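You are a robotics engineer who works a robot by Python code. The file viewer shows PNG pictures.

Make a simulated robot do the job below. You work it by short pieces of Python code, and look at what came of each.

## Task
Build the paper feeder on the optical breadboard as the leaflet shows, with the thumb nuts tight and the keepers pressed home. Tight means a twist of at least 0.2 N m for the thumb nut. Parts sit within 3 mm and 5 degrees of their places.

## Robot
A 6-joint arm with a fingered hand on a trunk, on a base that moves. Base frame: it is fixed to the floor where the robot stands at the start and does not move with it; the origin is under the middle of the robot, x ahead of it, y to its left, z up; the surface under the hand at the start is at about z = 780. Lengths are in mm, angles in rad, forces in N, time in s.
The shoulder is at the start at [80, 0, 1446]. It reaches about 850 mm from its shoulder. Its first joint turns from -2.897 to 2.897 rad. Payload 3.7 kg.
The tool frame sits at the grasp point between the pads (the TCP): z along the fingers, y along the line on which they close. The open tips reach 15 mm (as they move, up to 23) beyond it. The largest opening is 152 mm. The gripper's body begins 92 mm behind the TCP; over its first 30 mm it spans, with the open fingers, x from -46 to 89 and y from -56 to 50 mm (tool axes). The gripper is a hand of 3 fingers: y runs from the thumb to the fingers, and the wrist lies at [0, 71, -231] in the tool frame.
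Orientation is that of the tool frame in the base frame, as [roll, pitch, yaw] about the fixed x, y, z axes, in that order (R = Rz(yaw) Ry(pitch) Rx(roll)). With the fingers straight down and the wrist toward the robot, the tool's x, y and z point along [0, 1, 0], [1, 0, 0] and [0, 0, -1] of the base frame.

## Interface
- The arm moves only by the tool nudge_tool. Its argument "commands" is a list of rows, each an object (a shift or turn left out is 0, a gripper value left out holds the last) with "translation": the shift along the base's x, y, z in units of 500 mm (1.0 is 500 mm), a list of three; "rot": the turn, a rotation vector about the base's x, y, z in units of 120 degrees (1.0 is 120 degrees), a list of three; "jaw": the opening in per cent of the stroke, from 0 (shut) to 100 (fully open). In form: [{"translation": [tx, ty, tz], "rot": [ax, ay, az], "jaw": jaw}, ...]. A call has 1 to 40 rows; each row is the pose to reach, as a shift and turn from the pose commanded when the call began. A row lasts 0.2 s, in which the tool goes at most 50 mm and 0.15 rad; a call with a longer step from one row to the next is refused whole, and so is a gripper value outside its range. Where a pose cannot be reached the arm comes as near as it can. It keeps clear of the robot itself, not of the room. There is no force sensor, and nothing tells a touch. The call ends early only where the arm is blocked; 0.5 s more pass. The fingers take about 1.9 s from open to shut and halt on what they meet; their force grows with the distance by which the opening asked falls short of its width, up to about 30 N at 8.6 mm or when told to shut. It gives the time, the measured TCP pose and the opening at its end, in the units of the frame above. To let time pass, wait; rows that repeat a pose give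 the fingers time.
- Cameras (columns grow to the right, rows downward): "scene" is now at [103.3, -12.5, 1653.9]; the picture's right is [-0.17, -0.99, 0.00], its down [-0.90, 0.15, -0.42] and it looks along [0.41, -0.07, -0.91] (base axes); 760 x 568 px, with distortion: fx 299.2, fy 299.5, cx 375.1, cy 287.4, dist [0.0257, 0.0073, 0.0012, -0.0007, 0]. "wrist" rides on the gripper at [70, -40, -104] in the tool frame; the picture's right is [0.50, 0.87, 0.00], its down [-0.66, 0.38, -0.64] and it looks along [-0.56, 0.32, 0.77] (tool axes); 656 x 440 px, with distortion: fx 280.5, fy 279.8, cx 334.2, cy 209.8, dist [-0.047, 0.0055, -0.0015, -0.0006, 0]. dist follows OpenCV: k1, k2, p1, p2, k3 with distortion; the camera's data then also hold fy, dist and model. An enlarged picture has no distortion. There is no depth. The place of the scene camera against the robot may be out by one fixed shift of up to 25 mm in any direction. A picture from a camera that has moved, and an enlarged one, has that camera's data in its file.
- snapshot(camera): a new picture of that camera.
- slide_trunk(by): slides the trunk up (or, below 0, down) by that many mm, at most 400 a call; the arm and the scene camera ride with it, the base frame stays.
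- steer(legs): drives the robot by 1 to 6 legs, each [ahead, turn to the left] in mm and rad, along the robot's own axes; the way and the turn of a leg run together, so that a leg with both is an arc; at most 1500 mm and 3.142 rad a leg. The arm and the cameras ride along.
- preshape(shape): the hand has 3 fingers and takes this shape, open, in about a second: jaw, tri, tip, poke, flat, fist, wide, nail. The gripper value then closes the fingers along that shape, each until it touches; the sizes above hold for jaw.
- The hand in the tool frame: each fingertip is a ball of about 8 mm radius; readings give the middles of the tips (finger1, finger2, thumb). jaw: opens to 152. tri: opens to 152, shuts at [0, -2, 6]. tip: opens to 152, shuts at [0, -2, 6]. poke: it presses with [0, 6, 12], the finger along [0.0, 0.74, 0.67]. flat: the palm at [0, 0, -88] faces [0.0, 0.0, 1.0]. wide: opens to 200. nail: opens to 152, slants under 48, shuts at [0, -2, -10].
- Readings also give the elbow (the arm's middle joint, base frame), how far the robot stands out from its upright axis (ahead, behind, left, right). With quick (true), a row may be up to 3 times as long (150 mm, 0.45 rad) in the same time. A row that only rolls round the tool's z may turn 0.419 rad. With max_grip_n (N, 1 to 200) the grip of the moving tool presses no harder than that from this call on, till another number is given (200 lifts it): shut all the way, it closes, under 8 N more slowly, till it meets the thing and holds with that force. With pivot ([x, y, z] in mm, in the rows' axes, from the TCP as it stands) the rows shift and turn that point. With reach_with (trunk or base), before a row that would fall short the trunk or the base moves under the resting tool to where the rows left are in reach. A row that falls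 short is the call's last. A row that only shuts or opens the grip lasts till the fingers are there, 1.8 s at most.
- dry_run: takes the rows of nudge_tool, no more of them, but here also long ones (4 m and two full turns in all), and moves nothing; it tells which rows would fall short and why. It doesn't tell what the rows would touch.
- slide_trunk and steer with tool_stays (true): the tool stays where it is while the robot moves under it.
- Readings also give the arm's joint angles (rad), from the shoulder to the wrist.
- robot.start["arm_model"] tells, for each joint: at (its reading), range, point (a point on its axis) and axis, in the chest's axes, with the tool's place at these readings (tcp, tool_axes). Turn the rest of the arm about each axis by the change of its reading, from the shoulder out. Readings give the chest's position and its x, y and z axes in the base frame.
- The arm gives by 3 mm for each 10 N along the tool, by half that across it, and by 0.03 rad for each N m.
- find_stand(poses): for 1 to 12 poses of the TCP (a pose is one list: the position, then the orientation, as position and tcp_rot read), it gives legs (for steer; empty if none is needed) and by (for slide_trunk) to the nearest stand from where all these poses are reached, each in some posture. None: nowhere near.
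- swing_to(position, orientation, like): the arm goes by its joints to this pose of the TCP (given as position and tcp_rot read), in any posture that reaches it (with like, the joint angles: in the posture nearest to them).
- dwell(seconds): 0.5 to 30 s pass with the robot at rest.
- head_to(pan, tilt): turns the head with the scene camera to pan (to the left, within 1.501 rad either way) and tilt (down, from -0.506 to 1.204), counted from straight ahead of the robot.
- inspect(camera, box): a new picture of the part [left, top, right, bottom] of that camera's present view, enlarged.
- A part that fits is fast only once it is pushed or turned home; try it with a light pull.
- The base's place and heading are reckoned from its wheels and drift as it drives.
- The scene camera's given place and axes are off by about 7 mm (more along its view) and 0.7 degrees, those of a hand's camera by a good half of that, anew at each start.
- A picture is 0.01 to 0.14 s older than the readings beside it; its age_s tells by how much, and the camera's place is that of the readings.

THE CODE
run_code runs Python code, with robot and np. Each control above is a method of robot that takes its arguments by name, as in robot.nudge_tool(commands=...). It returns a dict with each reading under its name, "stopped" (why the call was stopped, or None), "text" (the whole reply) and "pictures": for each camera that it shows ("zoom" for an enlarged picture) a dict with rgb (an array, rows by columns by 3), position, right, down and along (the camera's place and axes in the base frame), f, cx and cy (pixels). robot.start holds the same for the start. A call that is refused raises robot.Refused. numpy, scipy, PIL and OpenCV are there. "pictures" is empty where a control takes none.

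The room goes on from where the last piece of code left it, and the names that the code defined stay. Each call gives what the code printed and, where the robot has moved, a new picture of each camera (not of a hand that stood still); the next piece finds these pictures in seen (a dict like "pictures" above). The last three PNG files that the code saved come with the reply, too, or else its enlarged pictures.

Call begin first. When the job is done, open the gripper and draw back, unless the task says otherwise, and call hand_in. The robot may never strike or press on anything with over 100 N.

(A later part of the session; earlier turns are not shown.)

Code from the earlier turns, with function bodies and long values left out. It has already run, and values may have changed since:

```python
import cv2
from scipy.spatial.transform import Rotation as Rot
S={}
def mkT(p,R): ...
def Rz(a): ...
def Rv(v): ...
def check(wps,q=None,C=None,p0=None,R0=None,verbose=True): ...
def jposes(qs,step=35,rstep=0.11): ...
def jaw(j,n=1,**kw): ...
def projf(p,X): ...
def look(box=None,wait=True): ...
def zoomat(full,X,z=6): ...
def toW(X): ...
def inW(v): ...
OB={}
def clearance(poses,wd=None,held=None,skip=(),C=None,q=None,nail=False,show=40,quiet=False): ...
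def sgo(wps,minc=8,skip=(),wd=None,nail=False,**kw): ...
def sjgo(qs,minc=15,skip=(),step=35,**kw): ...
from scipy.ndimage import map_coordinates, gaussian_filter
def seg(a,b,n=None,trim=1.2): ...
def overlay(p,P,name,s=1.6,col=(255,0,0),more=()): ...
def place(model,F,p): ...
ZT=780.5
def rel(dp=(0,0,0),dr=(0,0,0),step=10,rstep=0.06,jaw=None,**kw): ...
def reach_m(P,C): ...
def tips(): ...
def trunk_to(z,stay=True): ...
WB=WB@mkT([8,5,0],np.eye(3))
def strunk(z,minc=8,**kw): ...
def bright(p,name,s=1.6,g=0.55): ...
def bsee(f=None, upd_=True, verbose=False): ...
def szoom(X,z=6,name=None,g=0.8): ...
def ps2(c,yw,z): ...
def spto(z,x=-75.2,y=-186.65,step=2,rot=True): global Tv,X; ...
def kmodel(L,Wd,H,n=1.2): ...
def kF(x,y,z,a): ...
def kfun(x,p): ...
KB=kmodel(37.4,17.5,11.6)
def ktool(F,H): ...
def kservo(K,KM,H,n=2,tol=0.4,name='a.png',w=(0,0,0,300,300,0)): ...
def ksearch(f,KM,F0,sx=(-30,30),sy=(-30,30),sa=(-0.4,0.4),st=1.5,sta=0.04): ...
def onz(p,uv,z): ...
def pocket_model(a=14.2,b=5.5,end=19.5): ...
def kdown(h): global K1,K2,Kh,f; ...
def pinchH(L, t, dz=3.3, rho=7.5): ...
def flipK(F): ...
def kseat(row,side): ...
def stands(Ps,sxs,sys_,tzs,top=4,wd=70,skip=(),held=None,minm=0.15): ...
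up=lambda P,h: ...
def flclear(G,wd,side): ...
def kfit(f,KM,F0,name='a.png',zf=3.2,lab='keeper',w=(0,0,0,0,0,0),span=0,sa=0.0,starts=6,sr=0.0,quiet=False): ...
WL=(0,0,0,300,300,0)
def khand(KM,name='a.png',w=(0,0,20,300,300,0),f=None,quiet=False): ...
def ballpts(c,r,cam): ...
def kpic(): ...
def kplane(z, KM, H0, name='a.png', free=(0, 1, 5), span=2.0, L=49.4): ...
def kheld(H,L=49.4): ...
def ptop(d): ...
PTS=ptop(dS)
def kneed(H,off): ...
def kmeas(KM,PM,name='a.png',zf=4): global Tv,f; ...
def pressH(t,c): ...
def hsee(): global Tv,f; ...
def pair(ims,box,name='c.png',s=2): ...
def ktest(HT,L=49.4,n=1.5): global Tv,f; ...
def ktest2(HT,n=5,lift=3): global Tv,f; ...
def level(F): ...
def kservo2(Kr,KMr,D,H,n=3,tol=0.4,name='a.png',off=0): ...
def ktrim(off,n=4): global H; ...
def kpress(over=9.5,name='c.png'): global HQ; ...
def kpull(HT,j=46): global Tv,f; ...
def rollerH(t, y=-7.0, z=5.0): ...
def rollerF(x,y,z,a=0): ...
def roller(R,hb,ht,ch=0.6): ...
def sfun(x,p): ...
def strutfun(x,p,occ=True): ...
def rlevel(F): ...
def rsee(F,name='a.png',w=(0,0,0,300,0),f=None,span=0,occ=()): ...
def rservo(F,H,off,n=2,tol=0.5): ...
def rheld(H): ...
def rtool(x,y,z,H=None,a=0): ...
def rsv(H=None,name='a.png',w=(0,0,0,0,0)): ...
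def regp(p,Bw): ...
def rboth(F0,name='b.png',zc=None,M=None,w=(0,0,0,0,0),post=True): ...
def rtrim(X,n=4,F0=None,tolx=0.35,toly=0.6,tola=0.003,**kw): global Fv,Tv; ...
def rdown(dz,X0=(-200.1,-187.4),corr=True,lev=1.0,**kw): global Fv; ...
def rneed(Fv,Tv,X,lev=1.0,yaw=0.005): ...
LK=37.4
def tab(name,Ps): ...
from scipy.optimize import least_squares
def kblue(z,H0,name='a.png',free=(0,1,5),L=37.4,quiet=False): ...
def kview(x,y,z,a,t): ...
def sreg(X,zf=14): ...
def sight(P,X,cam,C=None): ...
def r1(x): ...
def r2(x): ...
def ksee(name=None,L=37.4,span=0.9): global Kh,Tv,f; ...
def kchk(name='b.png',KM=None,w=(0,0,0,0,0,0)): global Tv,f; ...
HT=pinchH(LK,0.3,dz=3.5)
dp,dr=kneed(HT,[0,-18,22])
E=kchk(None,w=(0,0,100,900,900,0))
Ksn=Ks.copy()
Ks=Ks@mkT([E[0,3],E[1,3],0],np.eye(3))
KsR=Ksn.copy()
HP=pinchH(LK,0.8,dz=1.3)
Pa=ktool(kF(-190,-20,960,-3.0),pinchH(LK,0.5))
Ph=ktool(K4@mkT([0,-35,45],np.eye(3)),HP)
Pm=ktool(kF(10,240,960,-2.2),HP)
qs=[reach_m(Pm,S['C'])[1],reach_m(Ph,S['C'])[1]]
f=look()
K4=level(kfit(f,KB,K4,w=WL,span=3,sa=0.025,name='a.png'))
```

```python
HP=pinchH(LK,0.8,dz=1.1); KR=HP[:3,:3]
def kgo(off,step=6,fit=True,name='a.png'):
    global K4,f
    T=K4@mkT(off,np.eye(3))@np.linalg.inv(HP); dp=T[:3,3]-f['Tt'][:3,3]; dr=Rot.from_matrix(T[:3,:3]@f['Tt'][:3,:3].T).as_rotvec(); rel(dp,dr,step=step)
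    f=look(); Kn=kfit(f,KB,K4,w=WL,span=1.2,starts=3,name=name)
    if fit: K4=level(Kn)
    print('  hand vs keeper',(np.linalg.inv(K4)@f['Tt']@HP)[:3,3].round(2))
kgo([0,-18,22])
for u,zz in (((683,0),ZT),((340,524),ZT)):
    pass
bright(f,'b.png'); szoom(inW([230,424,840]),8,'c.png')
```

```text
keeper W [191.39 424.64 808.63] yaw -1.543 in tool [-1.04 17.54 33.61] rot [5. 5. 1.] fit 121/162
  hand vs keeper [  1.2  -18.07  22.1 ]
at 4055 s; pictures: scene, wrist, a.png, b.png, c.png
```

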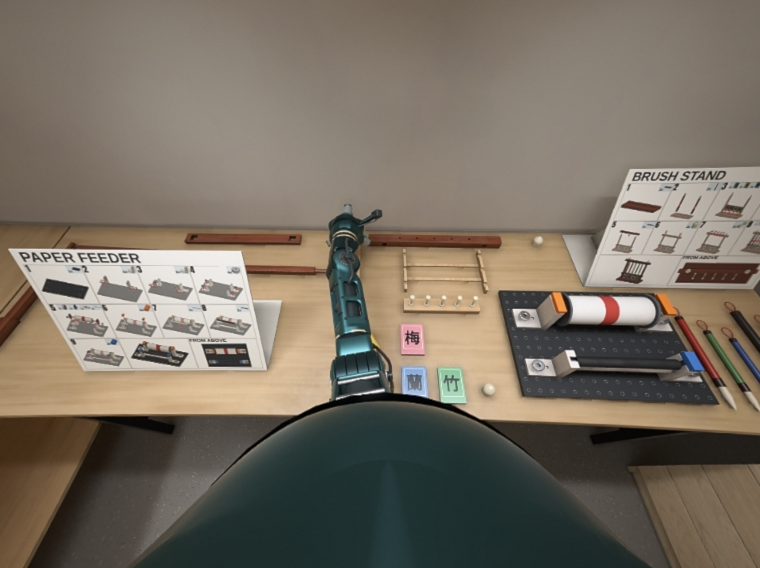

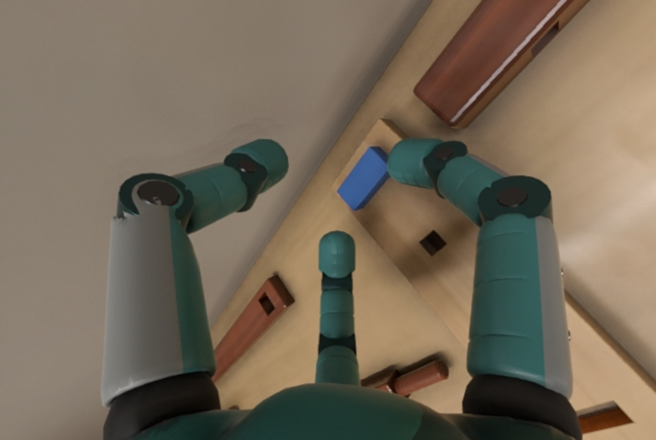

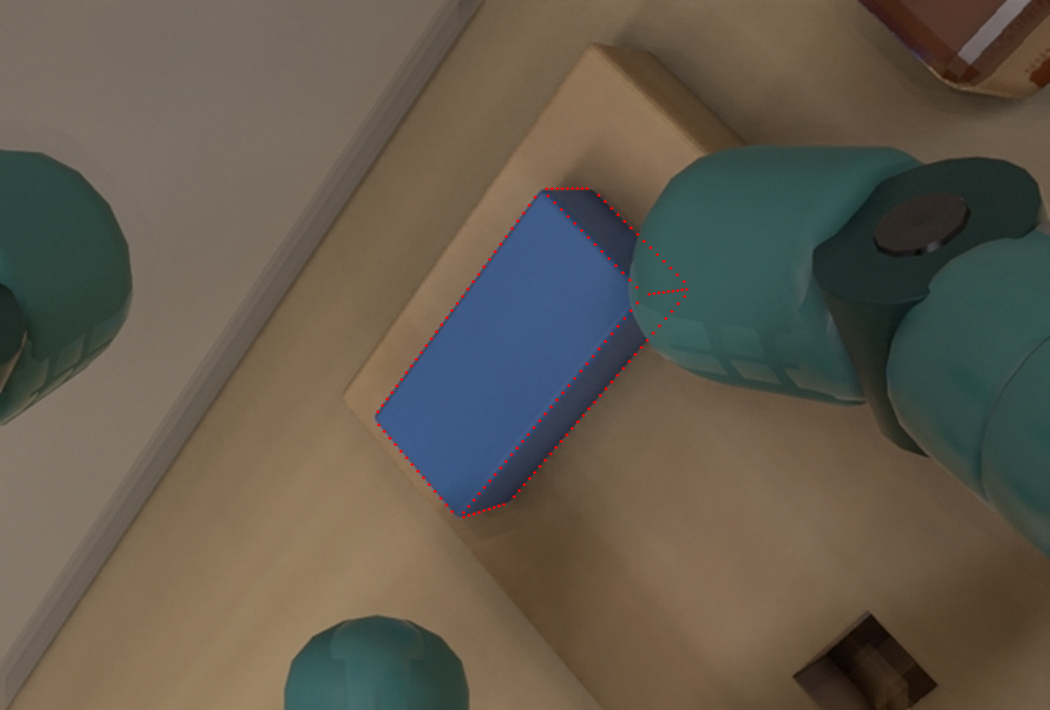

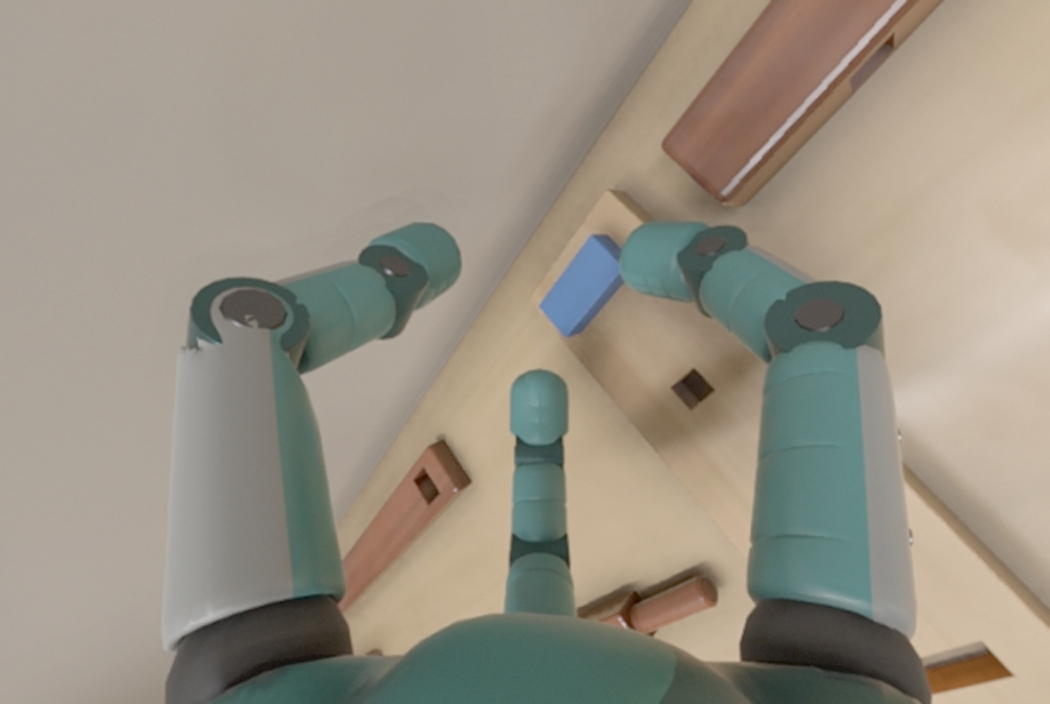

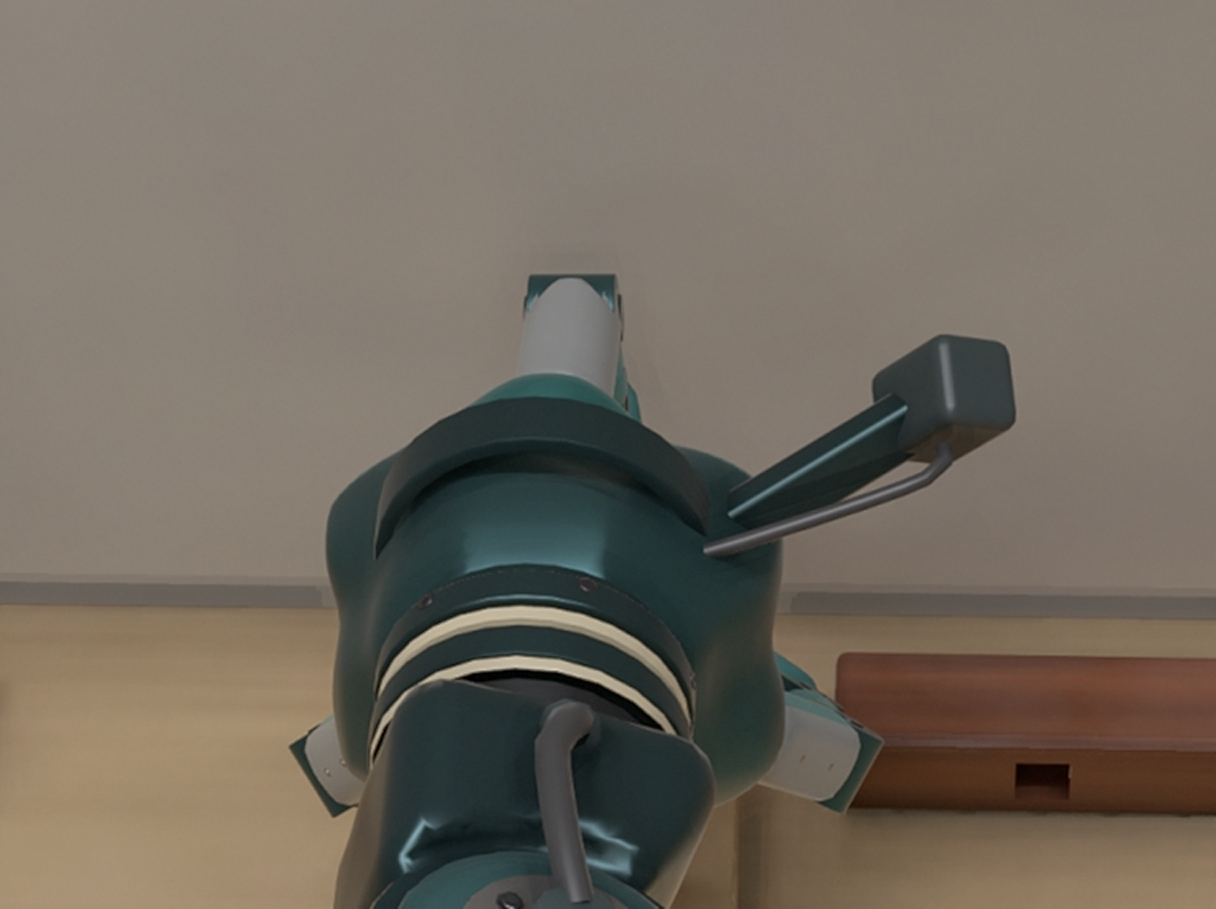

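```python
for u,zz in (((692,0),ZT),((535,232),ZT),((340,522),ZT),((725,197),808),((663,147),808)):
    print(u,toW(onz(f,np.array(u)/1.6,zz)))
K4g=K4.copy()
OB['bar1']=('b',mkT([187,160,792],np.eye(3)),np.array([16,210,17.]))
P=ktool(K4@mkT([0,-1.2,0],np.eye(3)),HP); clearance([P],skip=('krack',),show=30)
kgo([0,-10,12],step=4); kgo([0,-3,7],step=3,name='b.png')
```

```text
(692, 0) [237.7 332.1 780.5]
(535, 232) [237.   437.36 780.5 ]
(340, 522) [235.91 784.44 780.5 ]
(725, 197) [173.97 367.82 808.  ]
(663, 147) [199.72 369.28 808.  ]
clear: bar1 6(f11@0), wall 9(th0@0), table 16(f10@0)
keeper W [190.37 424.08 808.31] yaw -1.546 in tool [-0.99 16.66 20.31] rot [2. 2. 6.] fit 122/162
  hand vs keeper [ 0.98 -9.22 12.15]
keeper W [190.92 424.02 808.77] yaw -1.545 in tool [-0.18 17.27 12.87] rot [-3. -5. -0.] fit 125/162
  hand vs keeper [ 0.14 -3.46  7.41]
at 4058 s; pictures: scene, wrist, a.png, b.png
```

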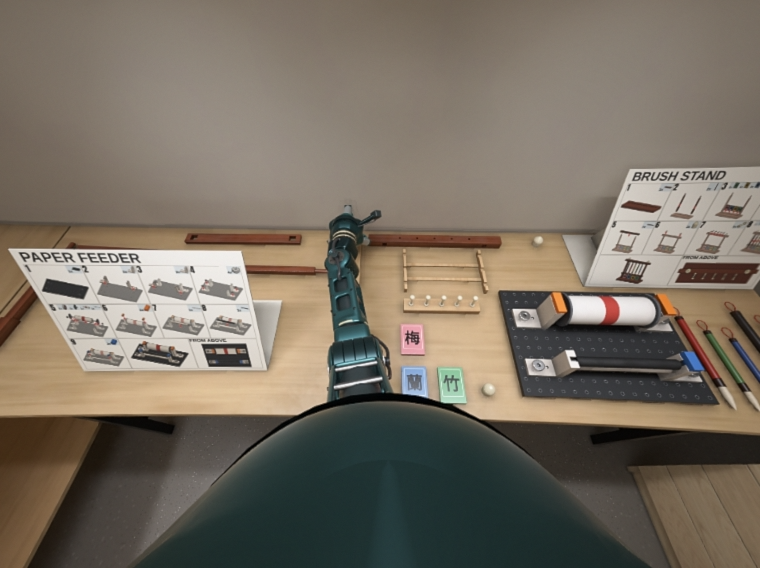

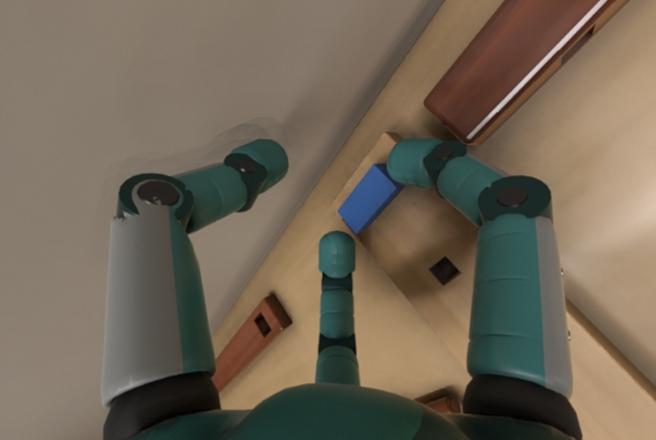

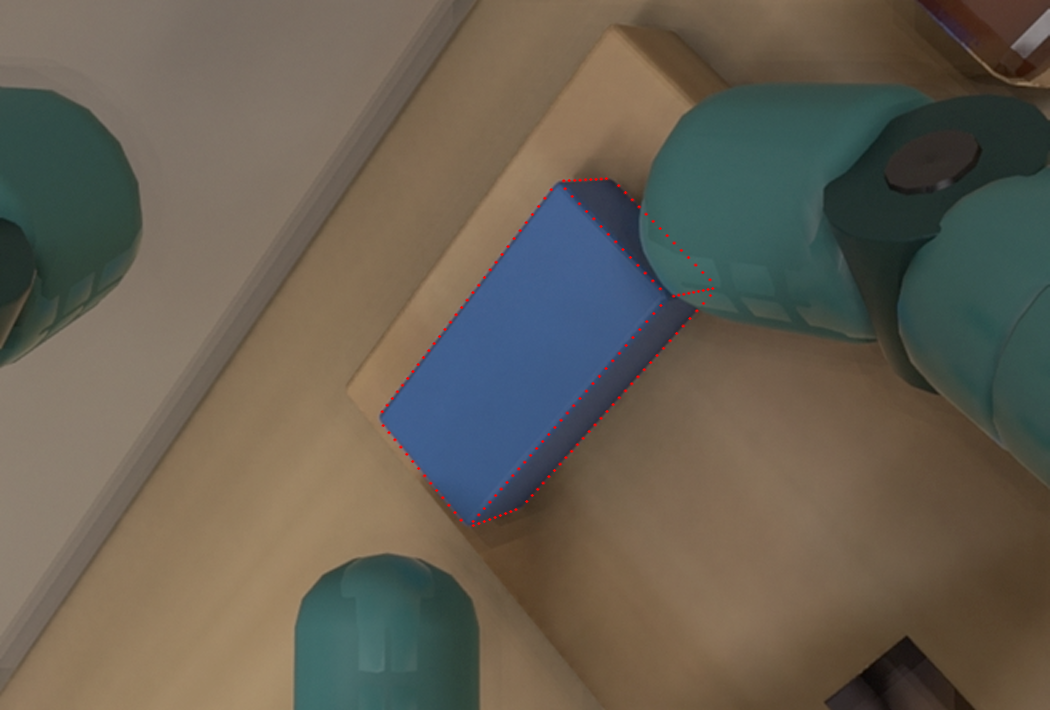

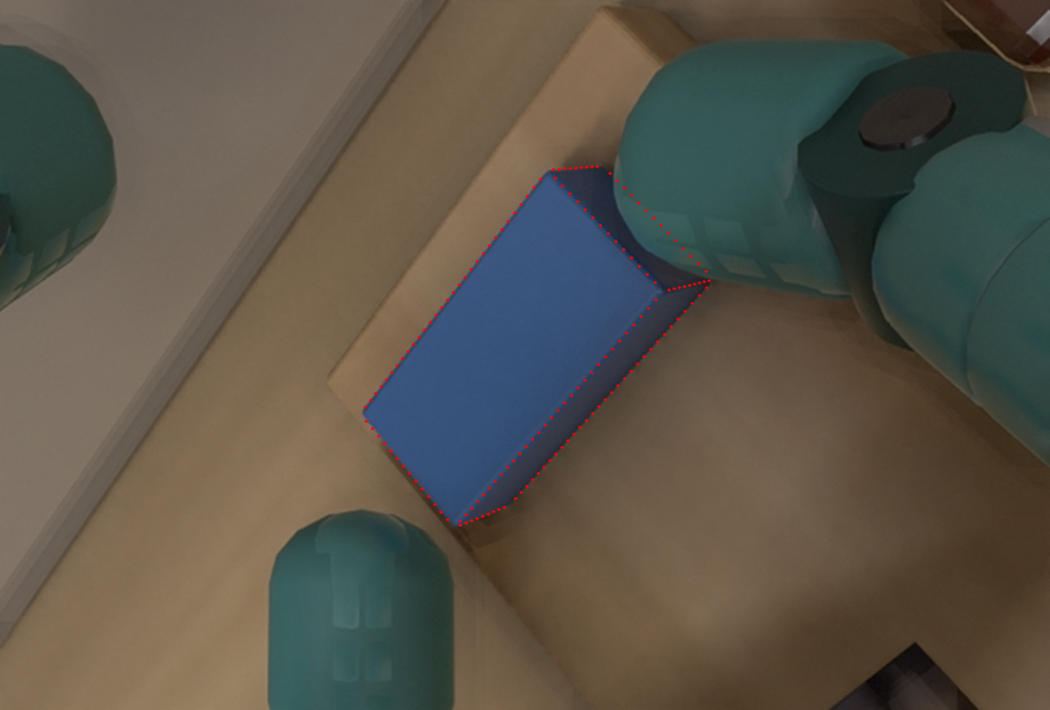

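```python
kgo([0,-2.0,3],step=2); kgo([0,-1.5,0.2],step=1.5,name='b.png'); tips()
```

```text
keeper W [191.   424.12 808.64] yaw -1.545 in tool [ 0.18 15.3   8.57] rot [ 7.  2. -6.] fit 126/162
  hand vs keeper [-0.17 -1.73  3.01]
keeper W [190.61 424.02 808.27] yaw -1.546 in tool [ 0.46 13.21  5.89] rot [17.  9.  2.] fit 120/162
  hand vs keeper [-0.46 -1.26 -0.35]
55.1 [[30.5, 16.8, 5.6], [-30.0, 17.8, 6.1], [0.8, -35.3, 6.7]]
at 4062 s; pictures: scene, wrist, a.png, b.png
```

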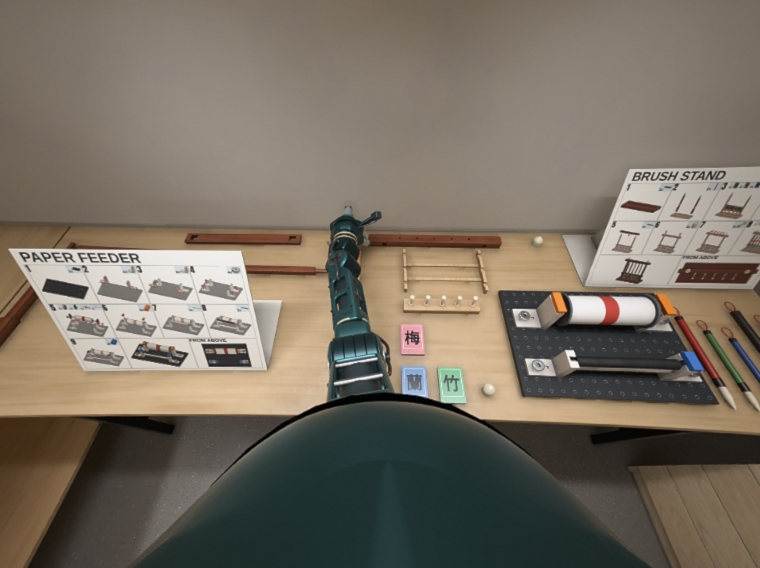

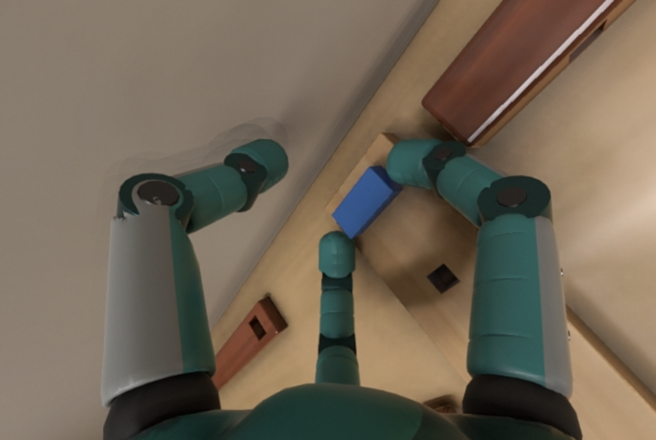

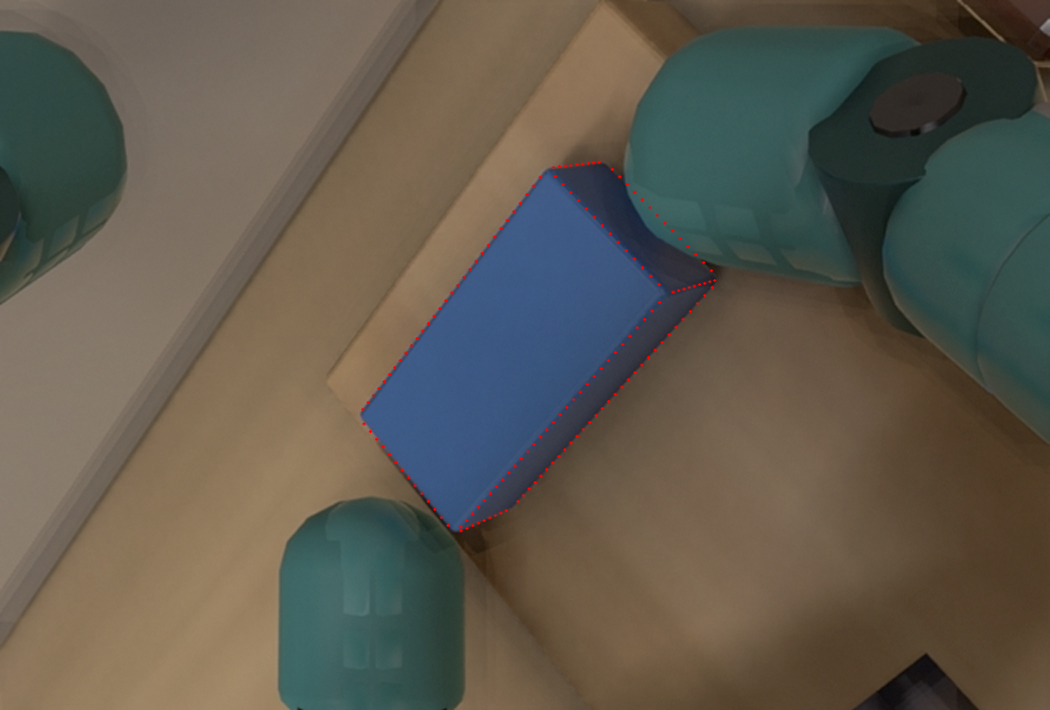

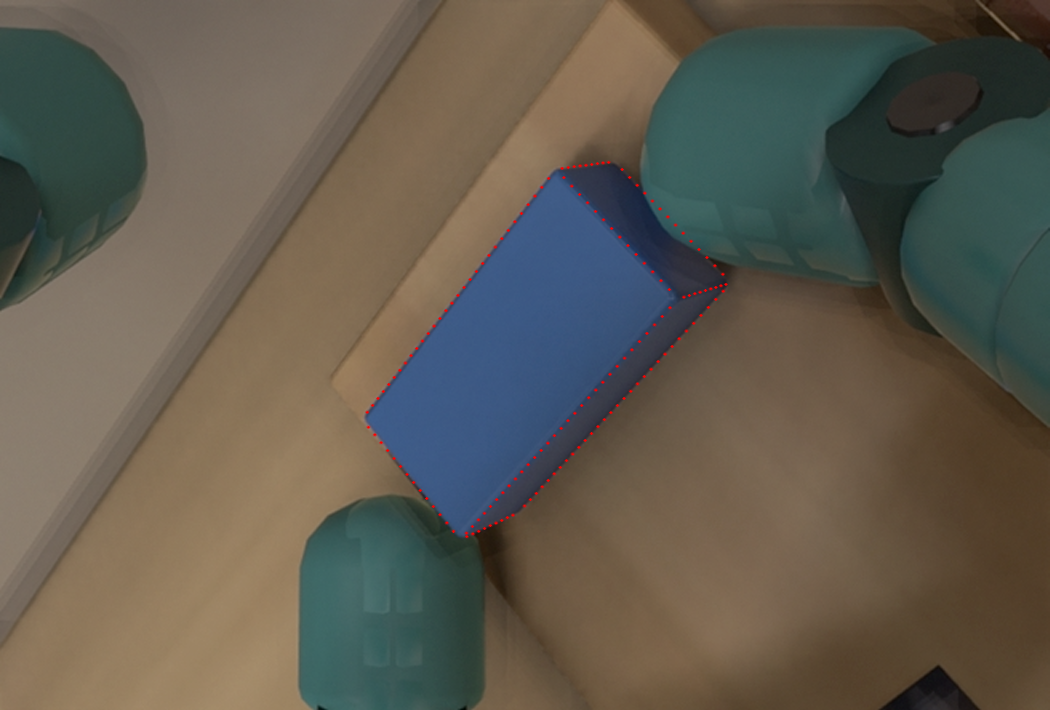

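```python
Kpre=np.linalg.inv(f['Tt'])@K4; print(Kpre[:3,3])
jaw(0,2,max_grip_n=7); tips(); jaw(0,2); tips()
f0=look(); z0=zoomat(f0,(f0['Tt']@Kpre)[:3,3],3.8); bright(z0,'a.png',g=0.7)
rel([0,0,4],step=1)
f=look(); z=zoomat(f,(f['Tt']@Kpre)[:3,3],3.8); bright(z,'b.png',g=0.7); tips()
def pocket(f):
    g=cv2.cvtColor(f['rgb'],cv2.COLOR_RGB2GRAY).astype(float); sub=g[250:300,425:465]; m=sub<0.55*np.median(sub); yy,xx=np.nonzero(m); return np.array([xx.mean()+425,yy.mean()+250])
for p in (f0,f): u=pocket(p); print(u,toW(onz(p,u,796.5)))
```

```text
[ 0.46 13.21  5.89]
18.5 [[24.9, 14.3, 5.1], [-25.0, 13.3, 5.1], [-0.3, 1.5, 2.1]]
18.5 [[24.9, 14.3, 5.1], [-25.0, 13.3, 5.1], [-0.3, 1.5, 2.1]]
18.5 [[24.9, 14.3, 5.1], [-25.0, 13.3, 5.1], [-0.3, 1.5, 2.1]]
[442.61 278.14] [137.43 421.4  796.5 ]
[445.   274.31] [138.03 422.33 796.5 ]
at 4075 s; pictures: scene, wrist, a.png, b.png
```

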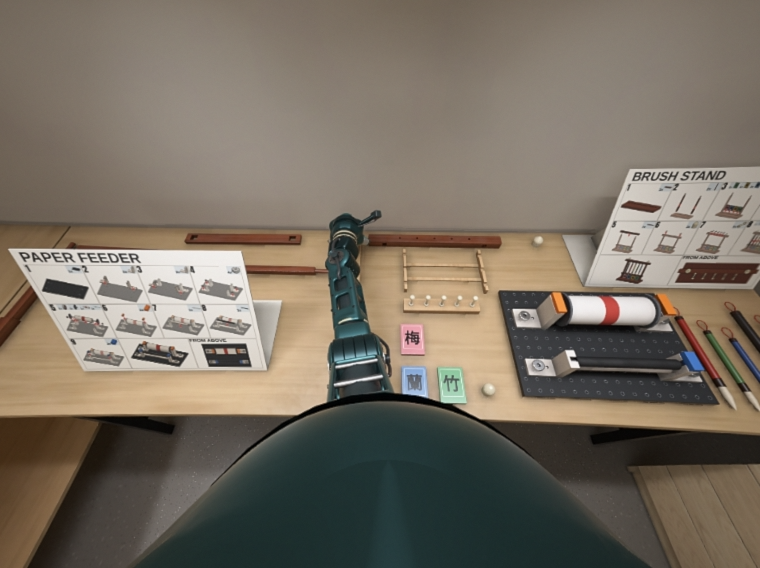

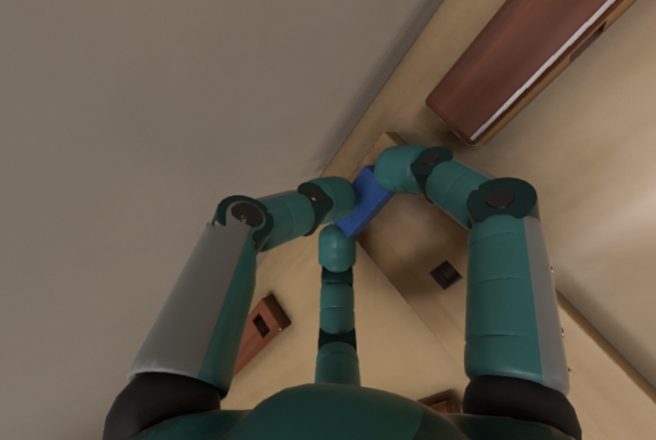

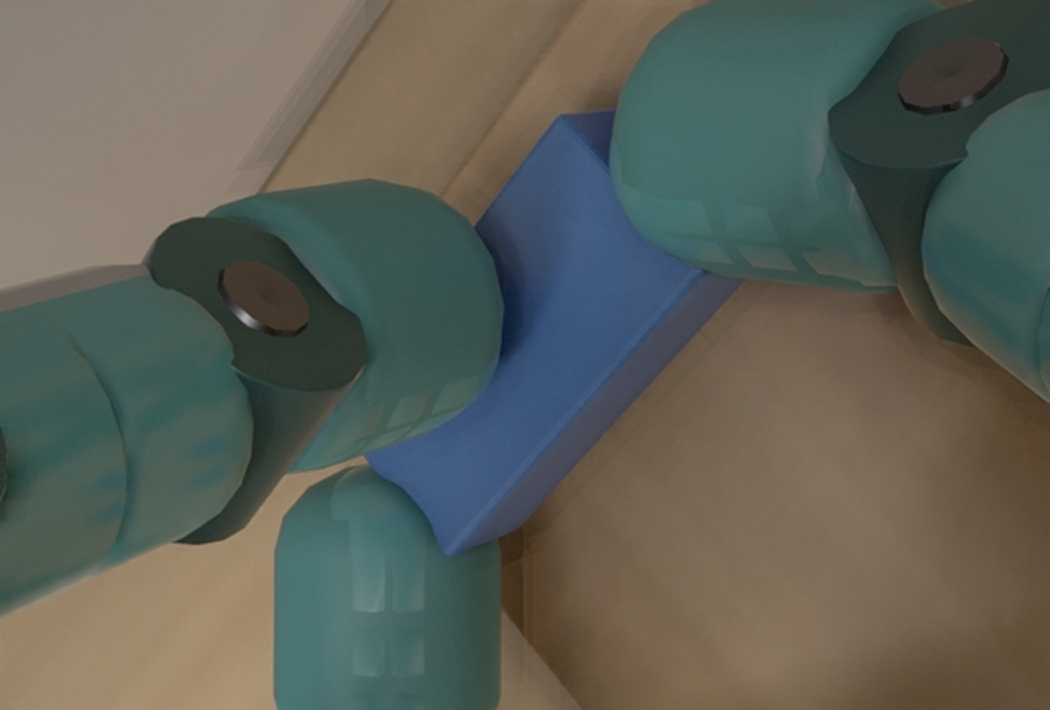

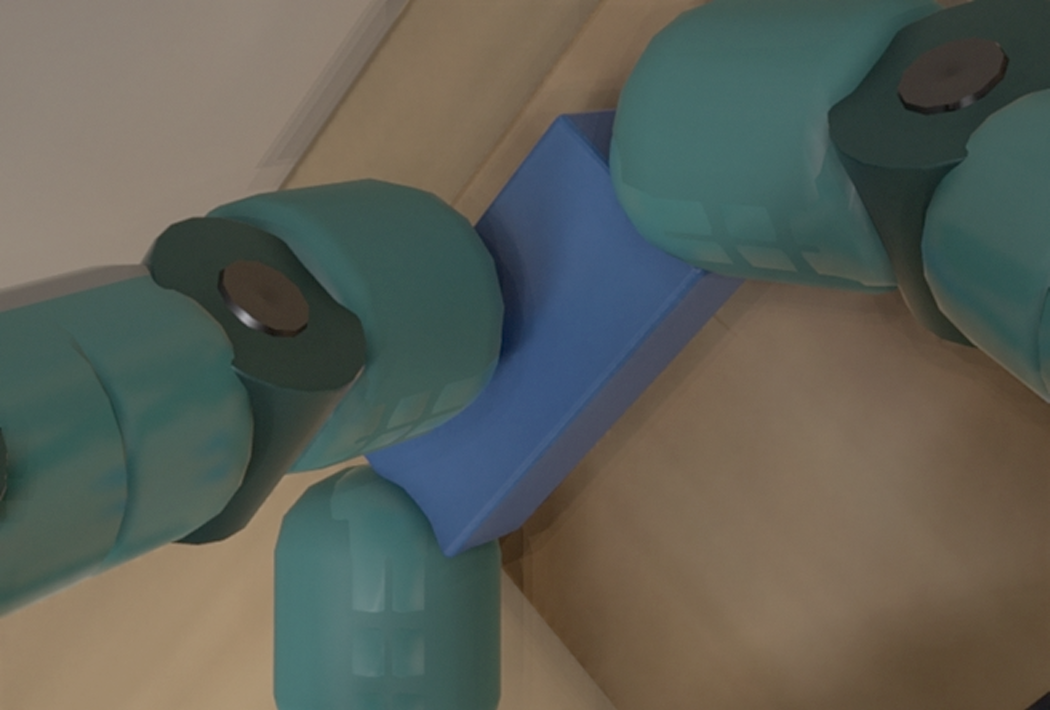

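```python
rel([0,0,9],step=2); rel(WB[:3,:3]@[-25,0,25],step=6)
def kblue(z,H0,name='a.png',free=(0,1,3,5),L=37.4,quiet=False):
    F0=z['Tt']@H0; l=L/2; w=8.75
    E=[(seg((-l+4,-w,-11.8),(l-3,-w,-11.8),30,trim=0),(0,-1,0)),(seg((8,w,0),(l-1.5,w,0),12,trim=0),(0,1,0)),(seg((l,w,-1.5),(l,w,-7),8,trim=0),(1,1,0)),
       (seg((-l,-w,-1.5),(-l,-w,-10.5),12,trim=0),(-1,-1,0)),(seg((-l,-w+1,0),(-l,-w+2.5,0),5,trim=0),(-1,0,0)),(seg((-l,w-3.5,0),(-l,w-5,0),5,trim=0),(-1,0,0))]
    P=np.vstack([e[0][0] for e in E]); Tn=np.vstack([e[0][1] for e in E]); O=np.vstack([np.tile(e[1],(len(e[0][0]),1)) for e in E]).astype(float); gi=np.concatenate([[i]*len(e[0][0]) for i,e in enumerate(E)])
    P=P-0.12*O*(np.abs(O).sum(1)>1)[:,None]
    c=gaussian_filter(z['rgb'].astype(float),(0.7,0.7,0)); bl=(c[...,2]-c[...,1])
    def un(x): y=np.zeros(6); y[list(free)]=x; return F0@mkT(y[:3],Rv(y[3:]))
    x=np.zeros(len(free))
    for it in range(3):
        F=un(x); Pw=P@F[:3,:3].T+F[:3,3]; u=projf(z,Pw); t=projf(z,Pw+Tn@F[:3,:3].T*0.2)-u; t/=np.linalg.norm(t,axis=1)[:,None]; n=np.c_[-t[:,1],t[:,0]]
        o=projf(z,Pw+O@F[:3,:3].T*0.2)-u; n*=np.sign((n*o).sum(1))[:,None]
        s=np.arange(-12,12.01,0.25); Q=u[:,None]+n[:,None]*s[None,:,None]; pr=map_coordinates(bl,[Q[...,1],Q[...,0]],order=1,mode='nearest')
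        g=pr[:,:-4]-pr[:,4:]; i=g.argmax(1); ok=(g.max(1)>3.0); m=u+n*s[2:-2][i][:,None]
        res=lambda x: np.r_[((projf(z,P@un(x)[:3,:3].T+un(x)[:3,3])-m)*n).sum(1)[ok],x*0.01]
        x=least_squares(res,x,loss='cauchy',f_scale=1.0,x_scale='jac').x
    r=res(x)[:-len(x)]; F=un(x)
    if name:
        q=dict(z); q['rgb']=(255*(z['rgb']/255.)**0.7).astype(np.uint8); Pk,_,v=place(KB,F,z); overlay(q,Pk[v],name)
    H=np.linalg.inv(z['Tt'])@F
    if not quiet: print('in hand',H[:3,3],'rot',(Rot.from_matrix(KR.T@H[:3,:3]).as_rotvec()*1000).round(),'res',[round(float(r[gi[ok]==k].mean()),1) if (gi[ok]==k).any() else None for k in range(6)])
    return H
f=look(); z=zoomat(f,(f['Tt']@Kpre)[:3,3],3.8)
Kh=kblue(z,Kpre); Kh=kblue(z,Kh); kblue(z,Kh,name='b.png',free=(0,1,2,3,5)); kblue(z,Kh,name=None,free=(0,1,2,3,4,5)); tips()
```

```text
in hand [-0.3  11.7   7.42] rot [-53.  -3.  -2.] res [-0.0, -0.3, -0.1, -3.5, 0.8, None]
in hand [-0.3  11.7   7.43] rot [-54.  -3.  -3.] res [-0.0, -0.3, -0.1, -3.4, 0.9, None]
in hand [ 0.82 10.84  4.71] rot [20. -3. -4.] res [0.1, -0.1, 0.1, -0.4, 1.6, 0.1]
in hand [ 0.83 10.83  4.69] rot [21. -4. -4.] res [0.1, -0.1, 0.1, -0.4, 1.7, -0.1]
18.5 [[24.9, 14.3, 5.1], [-25.0, 13.3, 5.1], [-0.3, 1.5, 2.1]]
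at 4084 s; pictures: scene, wrist, a.png, b.png
```

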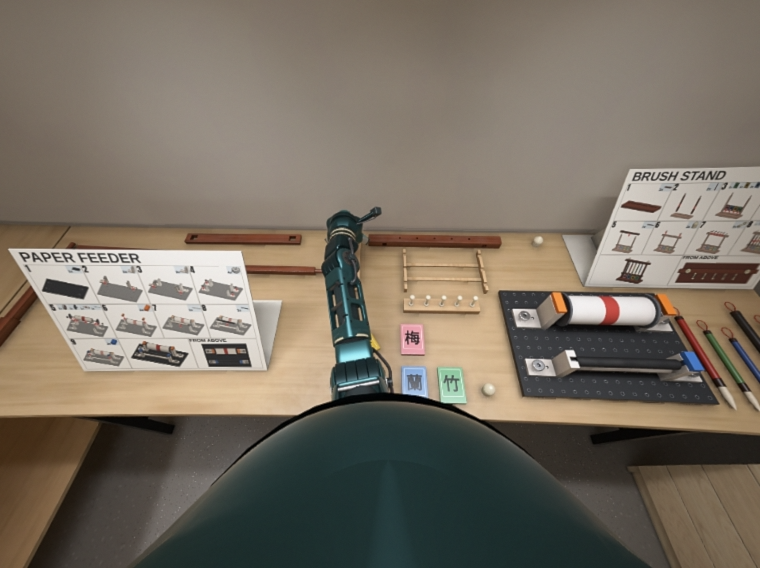

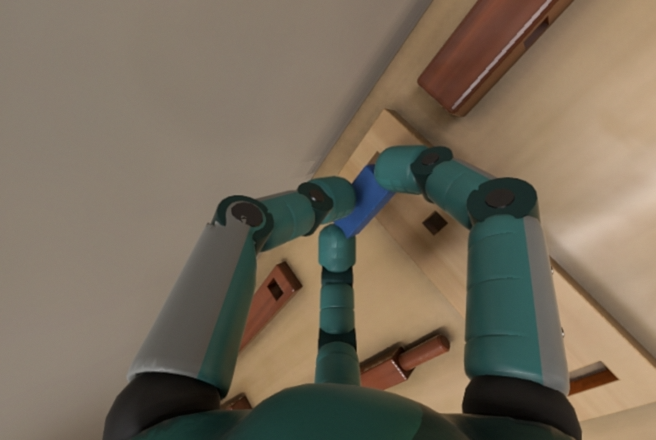

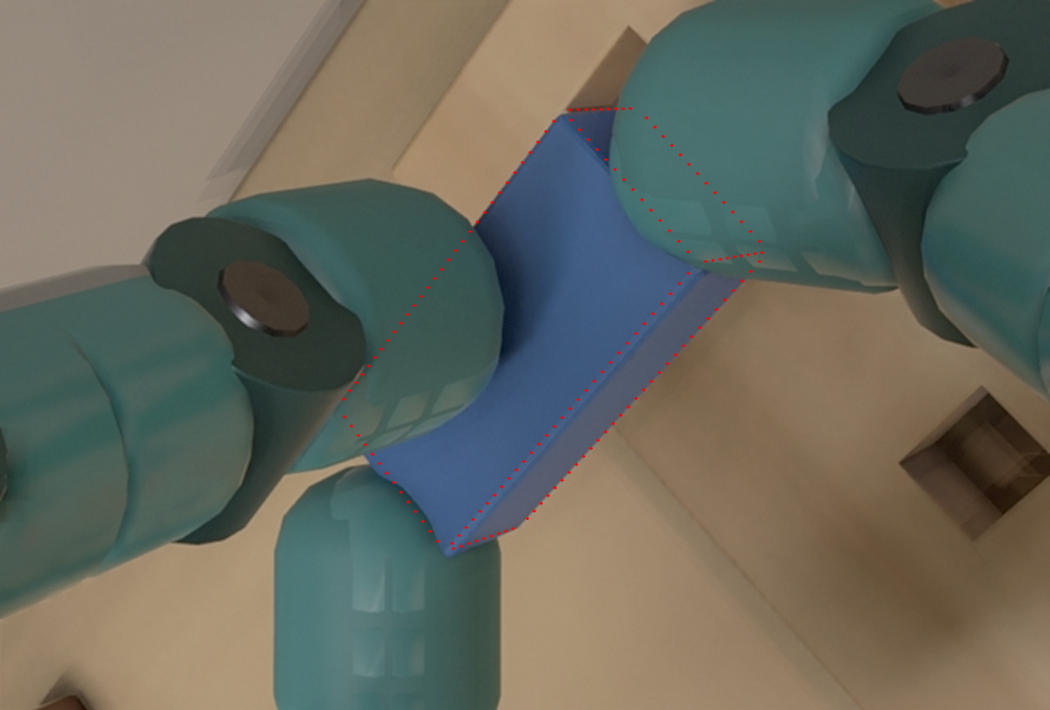

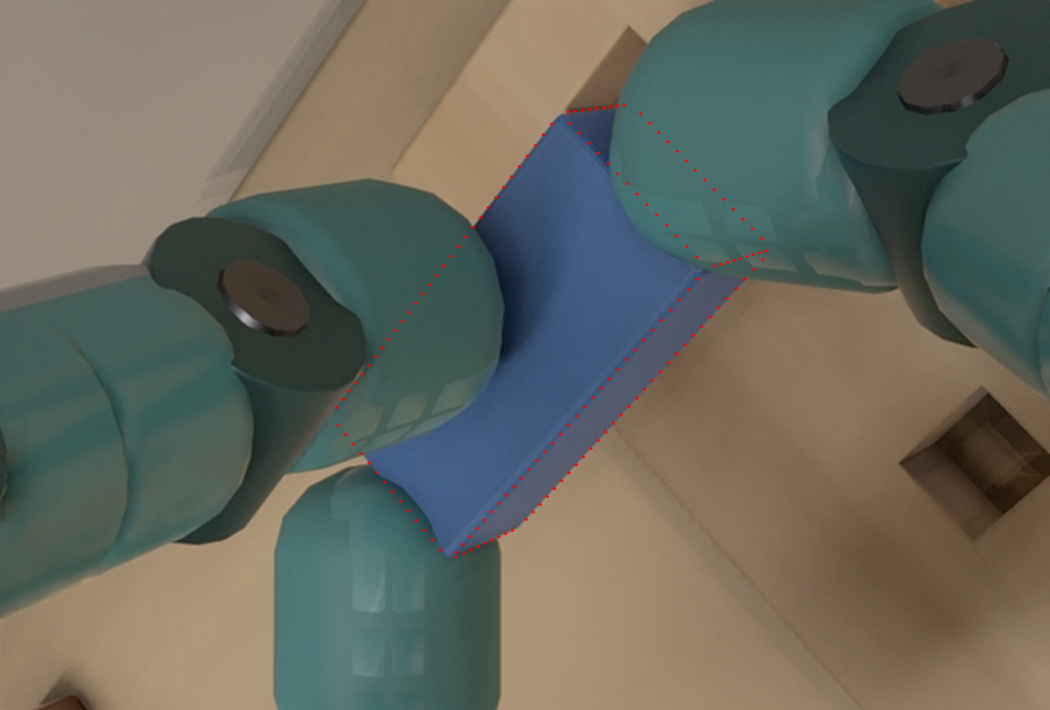

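```python
Kh=Kpre@mkT([-0.5,1.2,0.2],Rv(np.array([-0.02,0,0]))); S['held']=kheld(Kh,LK)
H5=pinchH(LK,0.5)
Pa=ktool(kF(-190,-20,975,-3.0),H5); Pv=ktool(kview(-200,-150,970,2.94,0.2)@mkT([0,0,0],Rv(np.array([0,-0.6,0]))),H5)
qs=[reach_m((S['p']+[0,0,25],S['R']),S['C'])[1],reach_m(Pm,S['C'])[1],reach_m(Pa,S['C'])[1],reach_m(Pv,S['C'])[1]]; print(np.array(qs))
sjgo(qs,step=25)
Tv,f=bsee(verbose=True); z=zoomat(f,(f['Tt']@Kh)[:3,3],3.8)
H=kblue(z,Kh,name=None); H=kblue(z,H,name='c.png',free=(0,1,2,3,5))
Kv=Tv@H; s=sreg(Kv[:3,3]); P_,_,v=place(KB,Kv,s); q=dict(s); q['rgb']=(255*(s['rgb']/255.)**0.6).astype(np.uint8); overlay(q,P_[v],'a.png')
```

```text
[[-0.19  0.41  0.    1.33 -0.64 -0.3  -2.51]
 [-0.09  0.13  0.    2.09 -0.93 -1.   -2.45]
 [ 0.66  0.27  0.    2.21 -0.73 -1.46 -2.69]
 [ 0.78  0.85  0.    1.07 -0.99 -1.47 -2.72]]
clear: krack 26(held@0)
board: n 47 rms 0.10 shift [-0.14 -3.25 -0.37] rot [1.87 0.34 0.73]
in hand [-0.34 11.64  7.22] rot [-24.  -3.  11.] res [0.2, -0.2, -0.4, -0.6, 0.2, None]
in hand [ 0.52 10.88  5.47] rot [ 6. -3. -2.] res [0.0, -0.2, 0.1, -0.5, 2.6, None]
at 4097 s; pictures: scene, wrist, c.png, a.png
```

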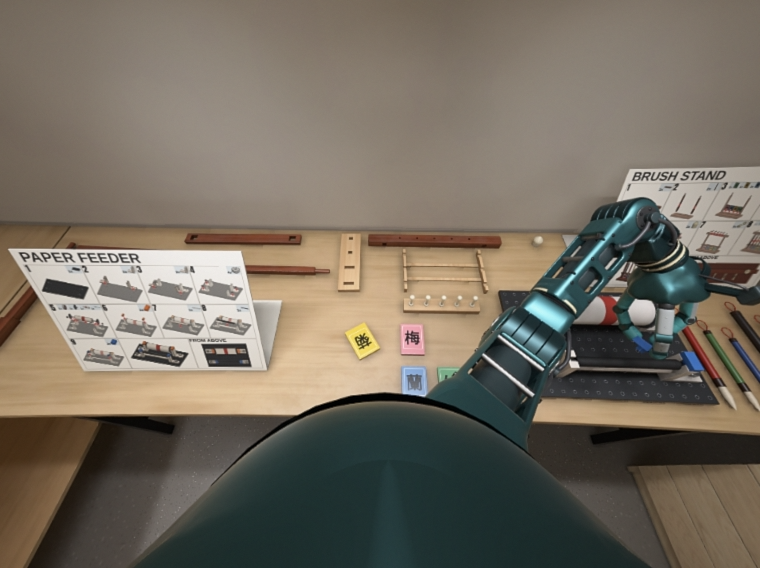

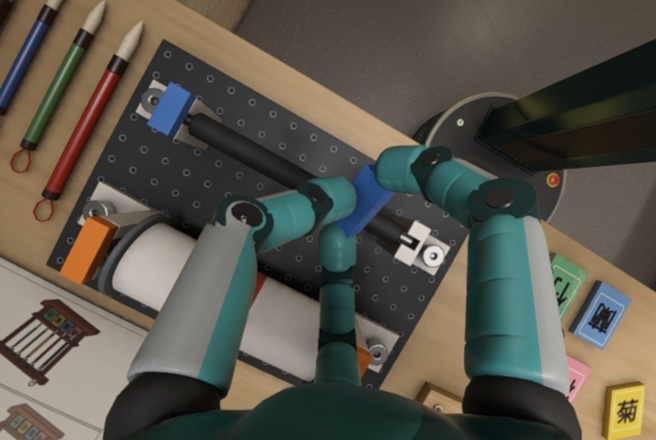

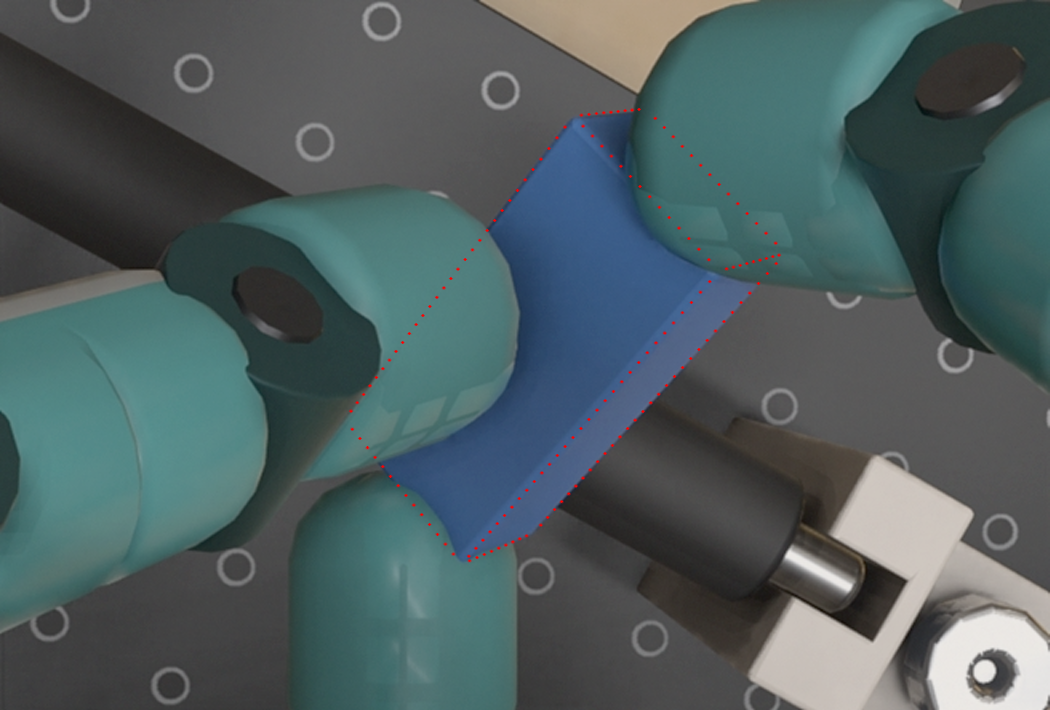

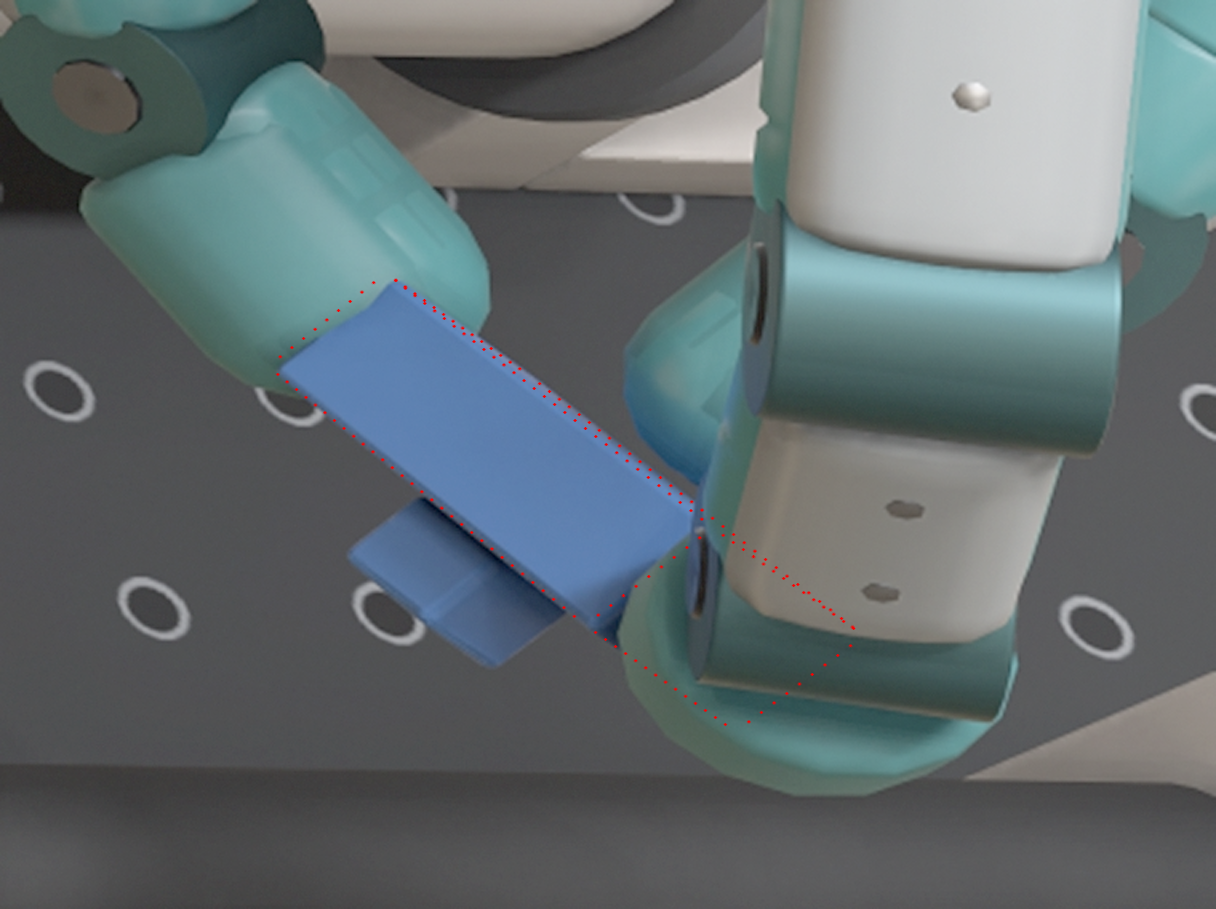

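```python
Kh=H.copy(); Kpre=Kh.copy(); S['held']=kheld(Kh,LK)
KsL=kseat(-200,'L'); Ks=KsL@mkT([0,0,0],Rz(np.pi))
Pa=ktool(kview(-200,-130,965,np.pi,0.2),Kh); Pb=ktool(Ks@mkT([0,-30,55],np.eye(3)),Kh); Pc=ktool(Ks@mkT([0,-30,26],np.eye(3)),Kh)
check([Pa,Pb,Pc]); sgo([Pa,Pb,Pc],step=20,rstep=0.06)
def ksee(name=None,L=37.4,span=0.9):
    global Tv,f,Kh
    Tv,f=bsee(); z=zoomat(f,(f['Tt']@Kpre)[:3,3],3.8)
    H=kblue(z,Kh,name=name,quiet=True,free=(0,1,3,5))
    D=np.linalg.inv(Kh)@H; E=np.linalg.inv(Ks)@Tv@Kh
    print('keeper vs seat',E[:3,3].round(2).tolist(),'rot',(Rot.from_matrix(E[:3,:3]).as_rotvec()*1000).round().tolist(),'in-hand change',D[:3,3].round(2).tolist(),(Rot.from_matrix(D[:3,:3]).as_rotvec()*1000).round().tolist()); return Kh
H=ksee(); Kb=f['Tt']@np.linalg.inv(Tv)
Fp=kfit(f,PTS,Kb@KsL,name='a.png',w=(0,0,100,900,900,0),span=0,lab='post'); E=np.linalg.inv(Kb@KsL)@Fp; print('post vs nominal',E[:3,3].round(2),(Rot.from_matrix(E[:3,:3]).as_rotvec()*1000).round())
```

```text
wp [ 390. -546.  976.] q [ 0.83  0.39  1.89 -0.79 -1.21 -2.55] marg 0.28 elbow [ 273. -184.  984.] wrist [ 409. -360. 1127.]
wp [ 400. -458.  948.] q [ 0.57  0.1   2.03 -1.19 -1.16 -2.23] marg 0.49 elbow [230. -99. 951.] wrist [ 421. -245. 1059.]
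wp [ 400. -458.  919.] q [ 0.57  0.07  1.95 -1.24 -1.12 -2.11] marg 0.58 elbow [221. -93. 949.] wrist [ 421. -245. 1030.]
margin 0.28 jump 0.10
clear: SL 25(held@17)
keeper vs seat [0.88, -34.39, 27.35] rot [0.0, -3.0, 3.0] in-hand change [0.1, 0.04, 0.0] [2.0, 0.0, -3.0]
post W [-200.37  -77.    880.59] yaw -0.010 in tool [ 0.14  6.67 48.78] rot [    1. -2237. -2185.] fit 96/203
post vs nominal [-0.37  0.57  0.  ] [ -0.   0. -10.]
at 4105 s; pictures: scene, wrist, a.png
```

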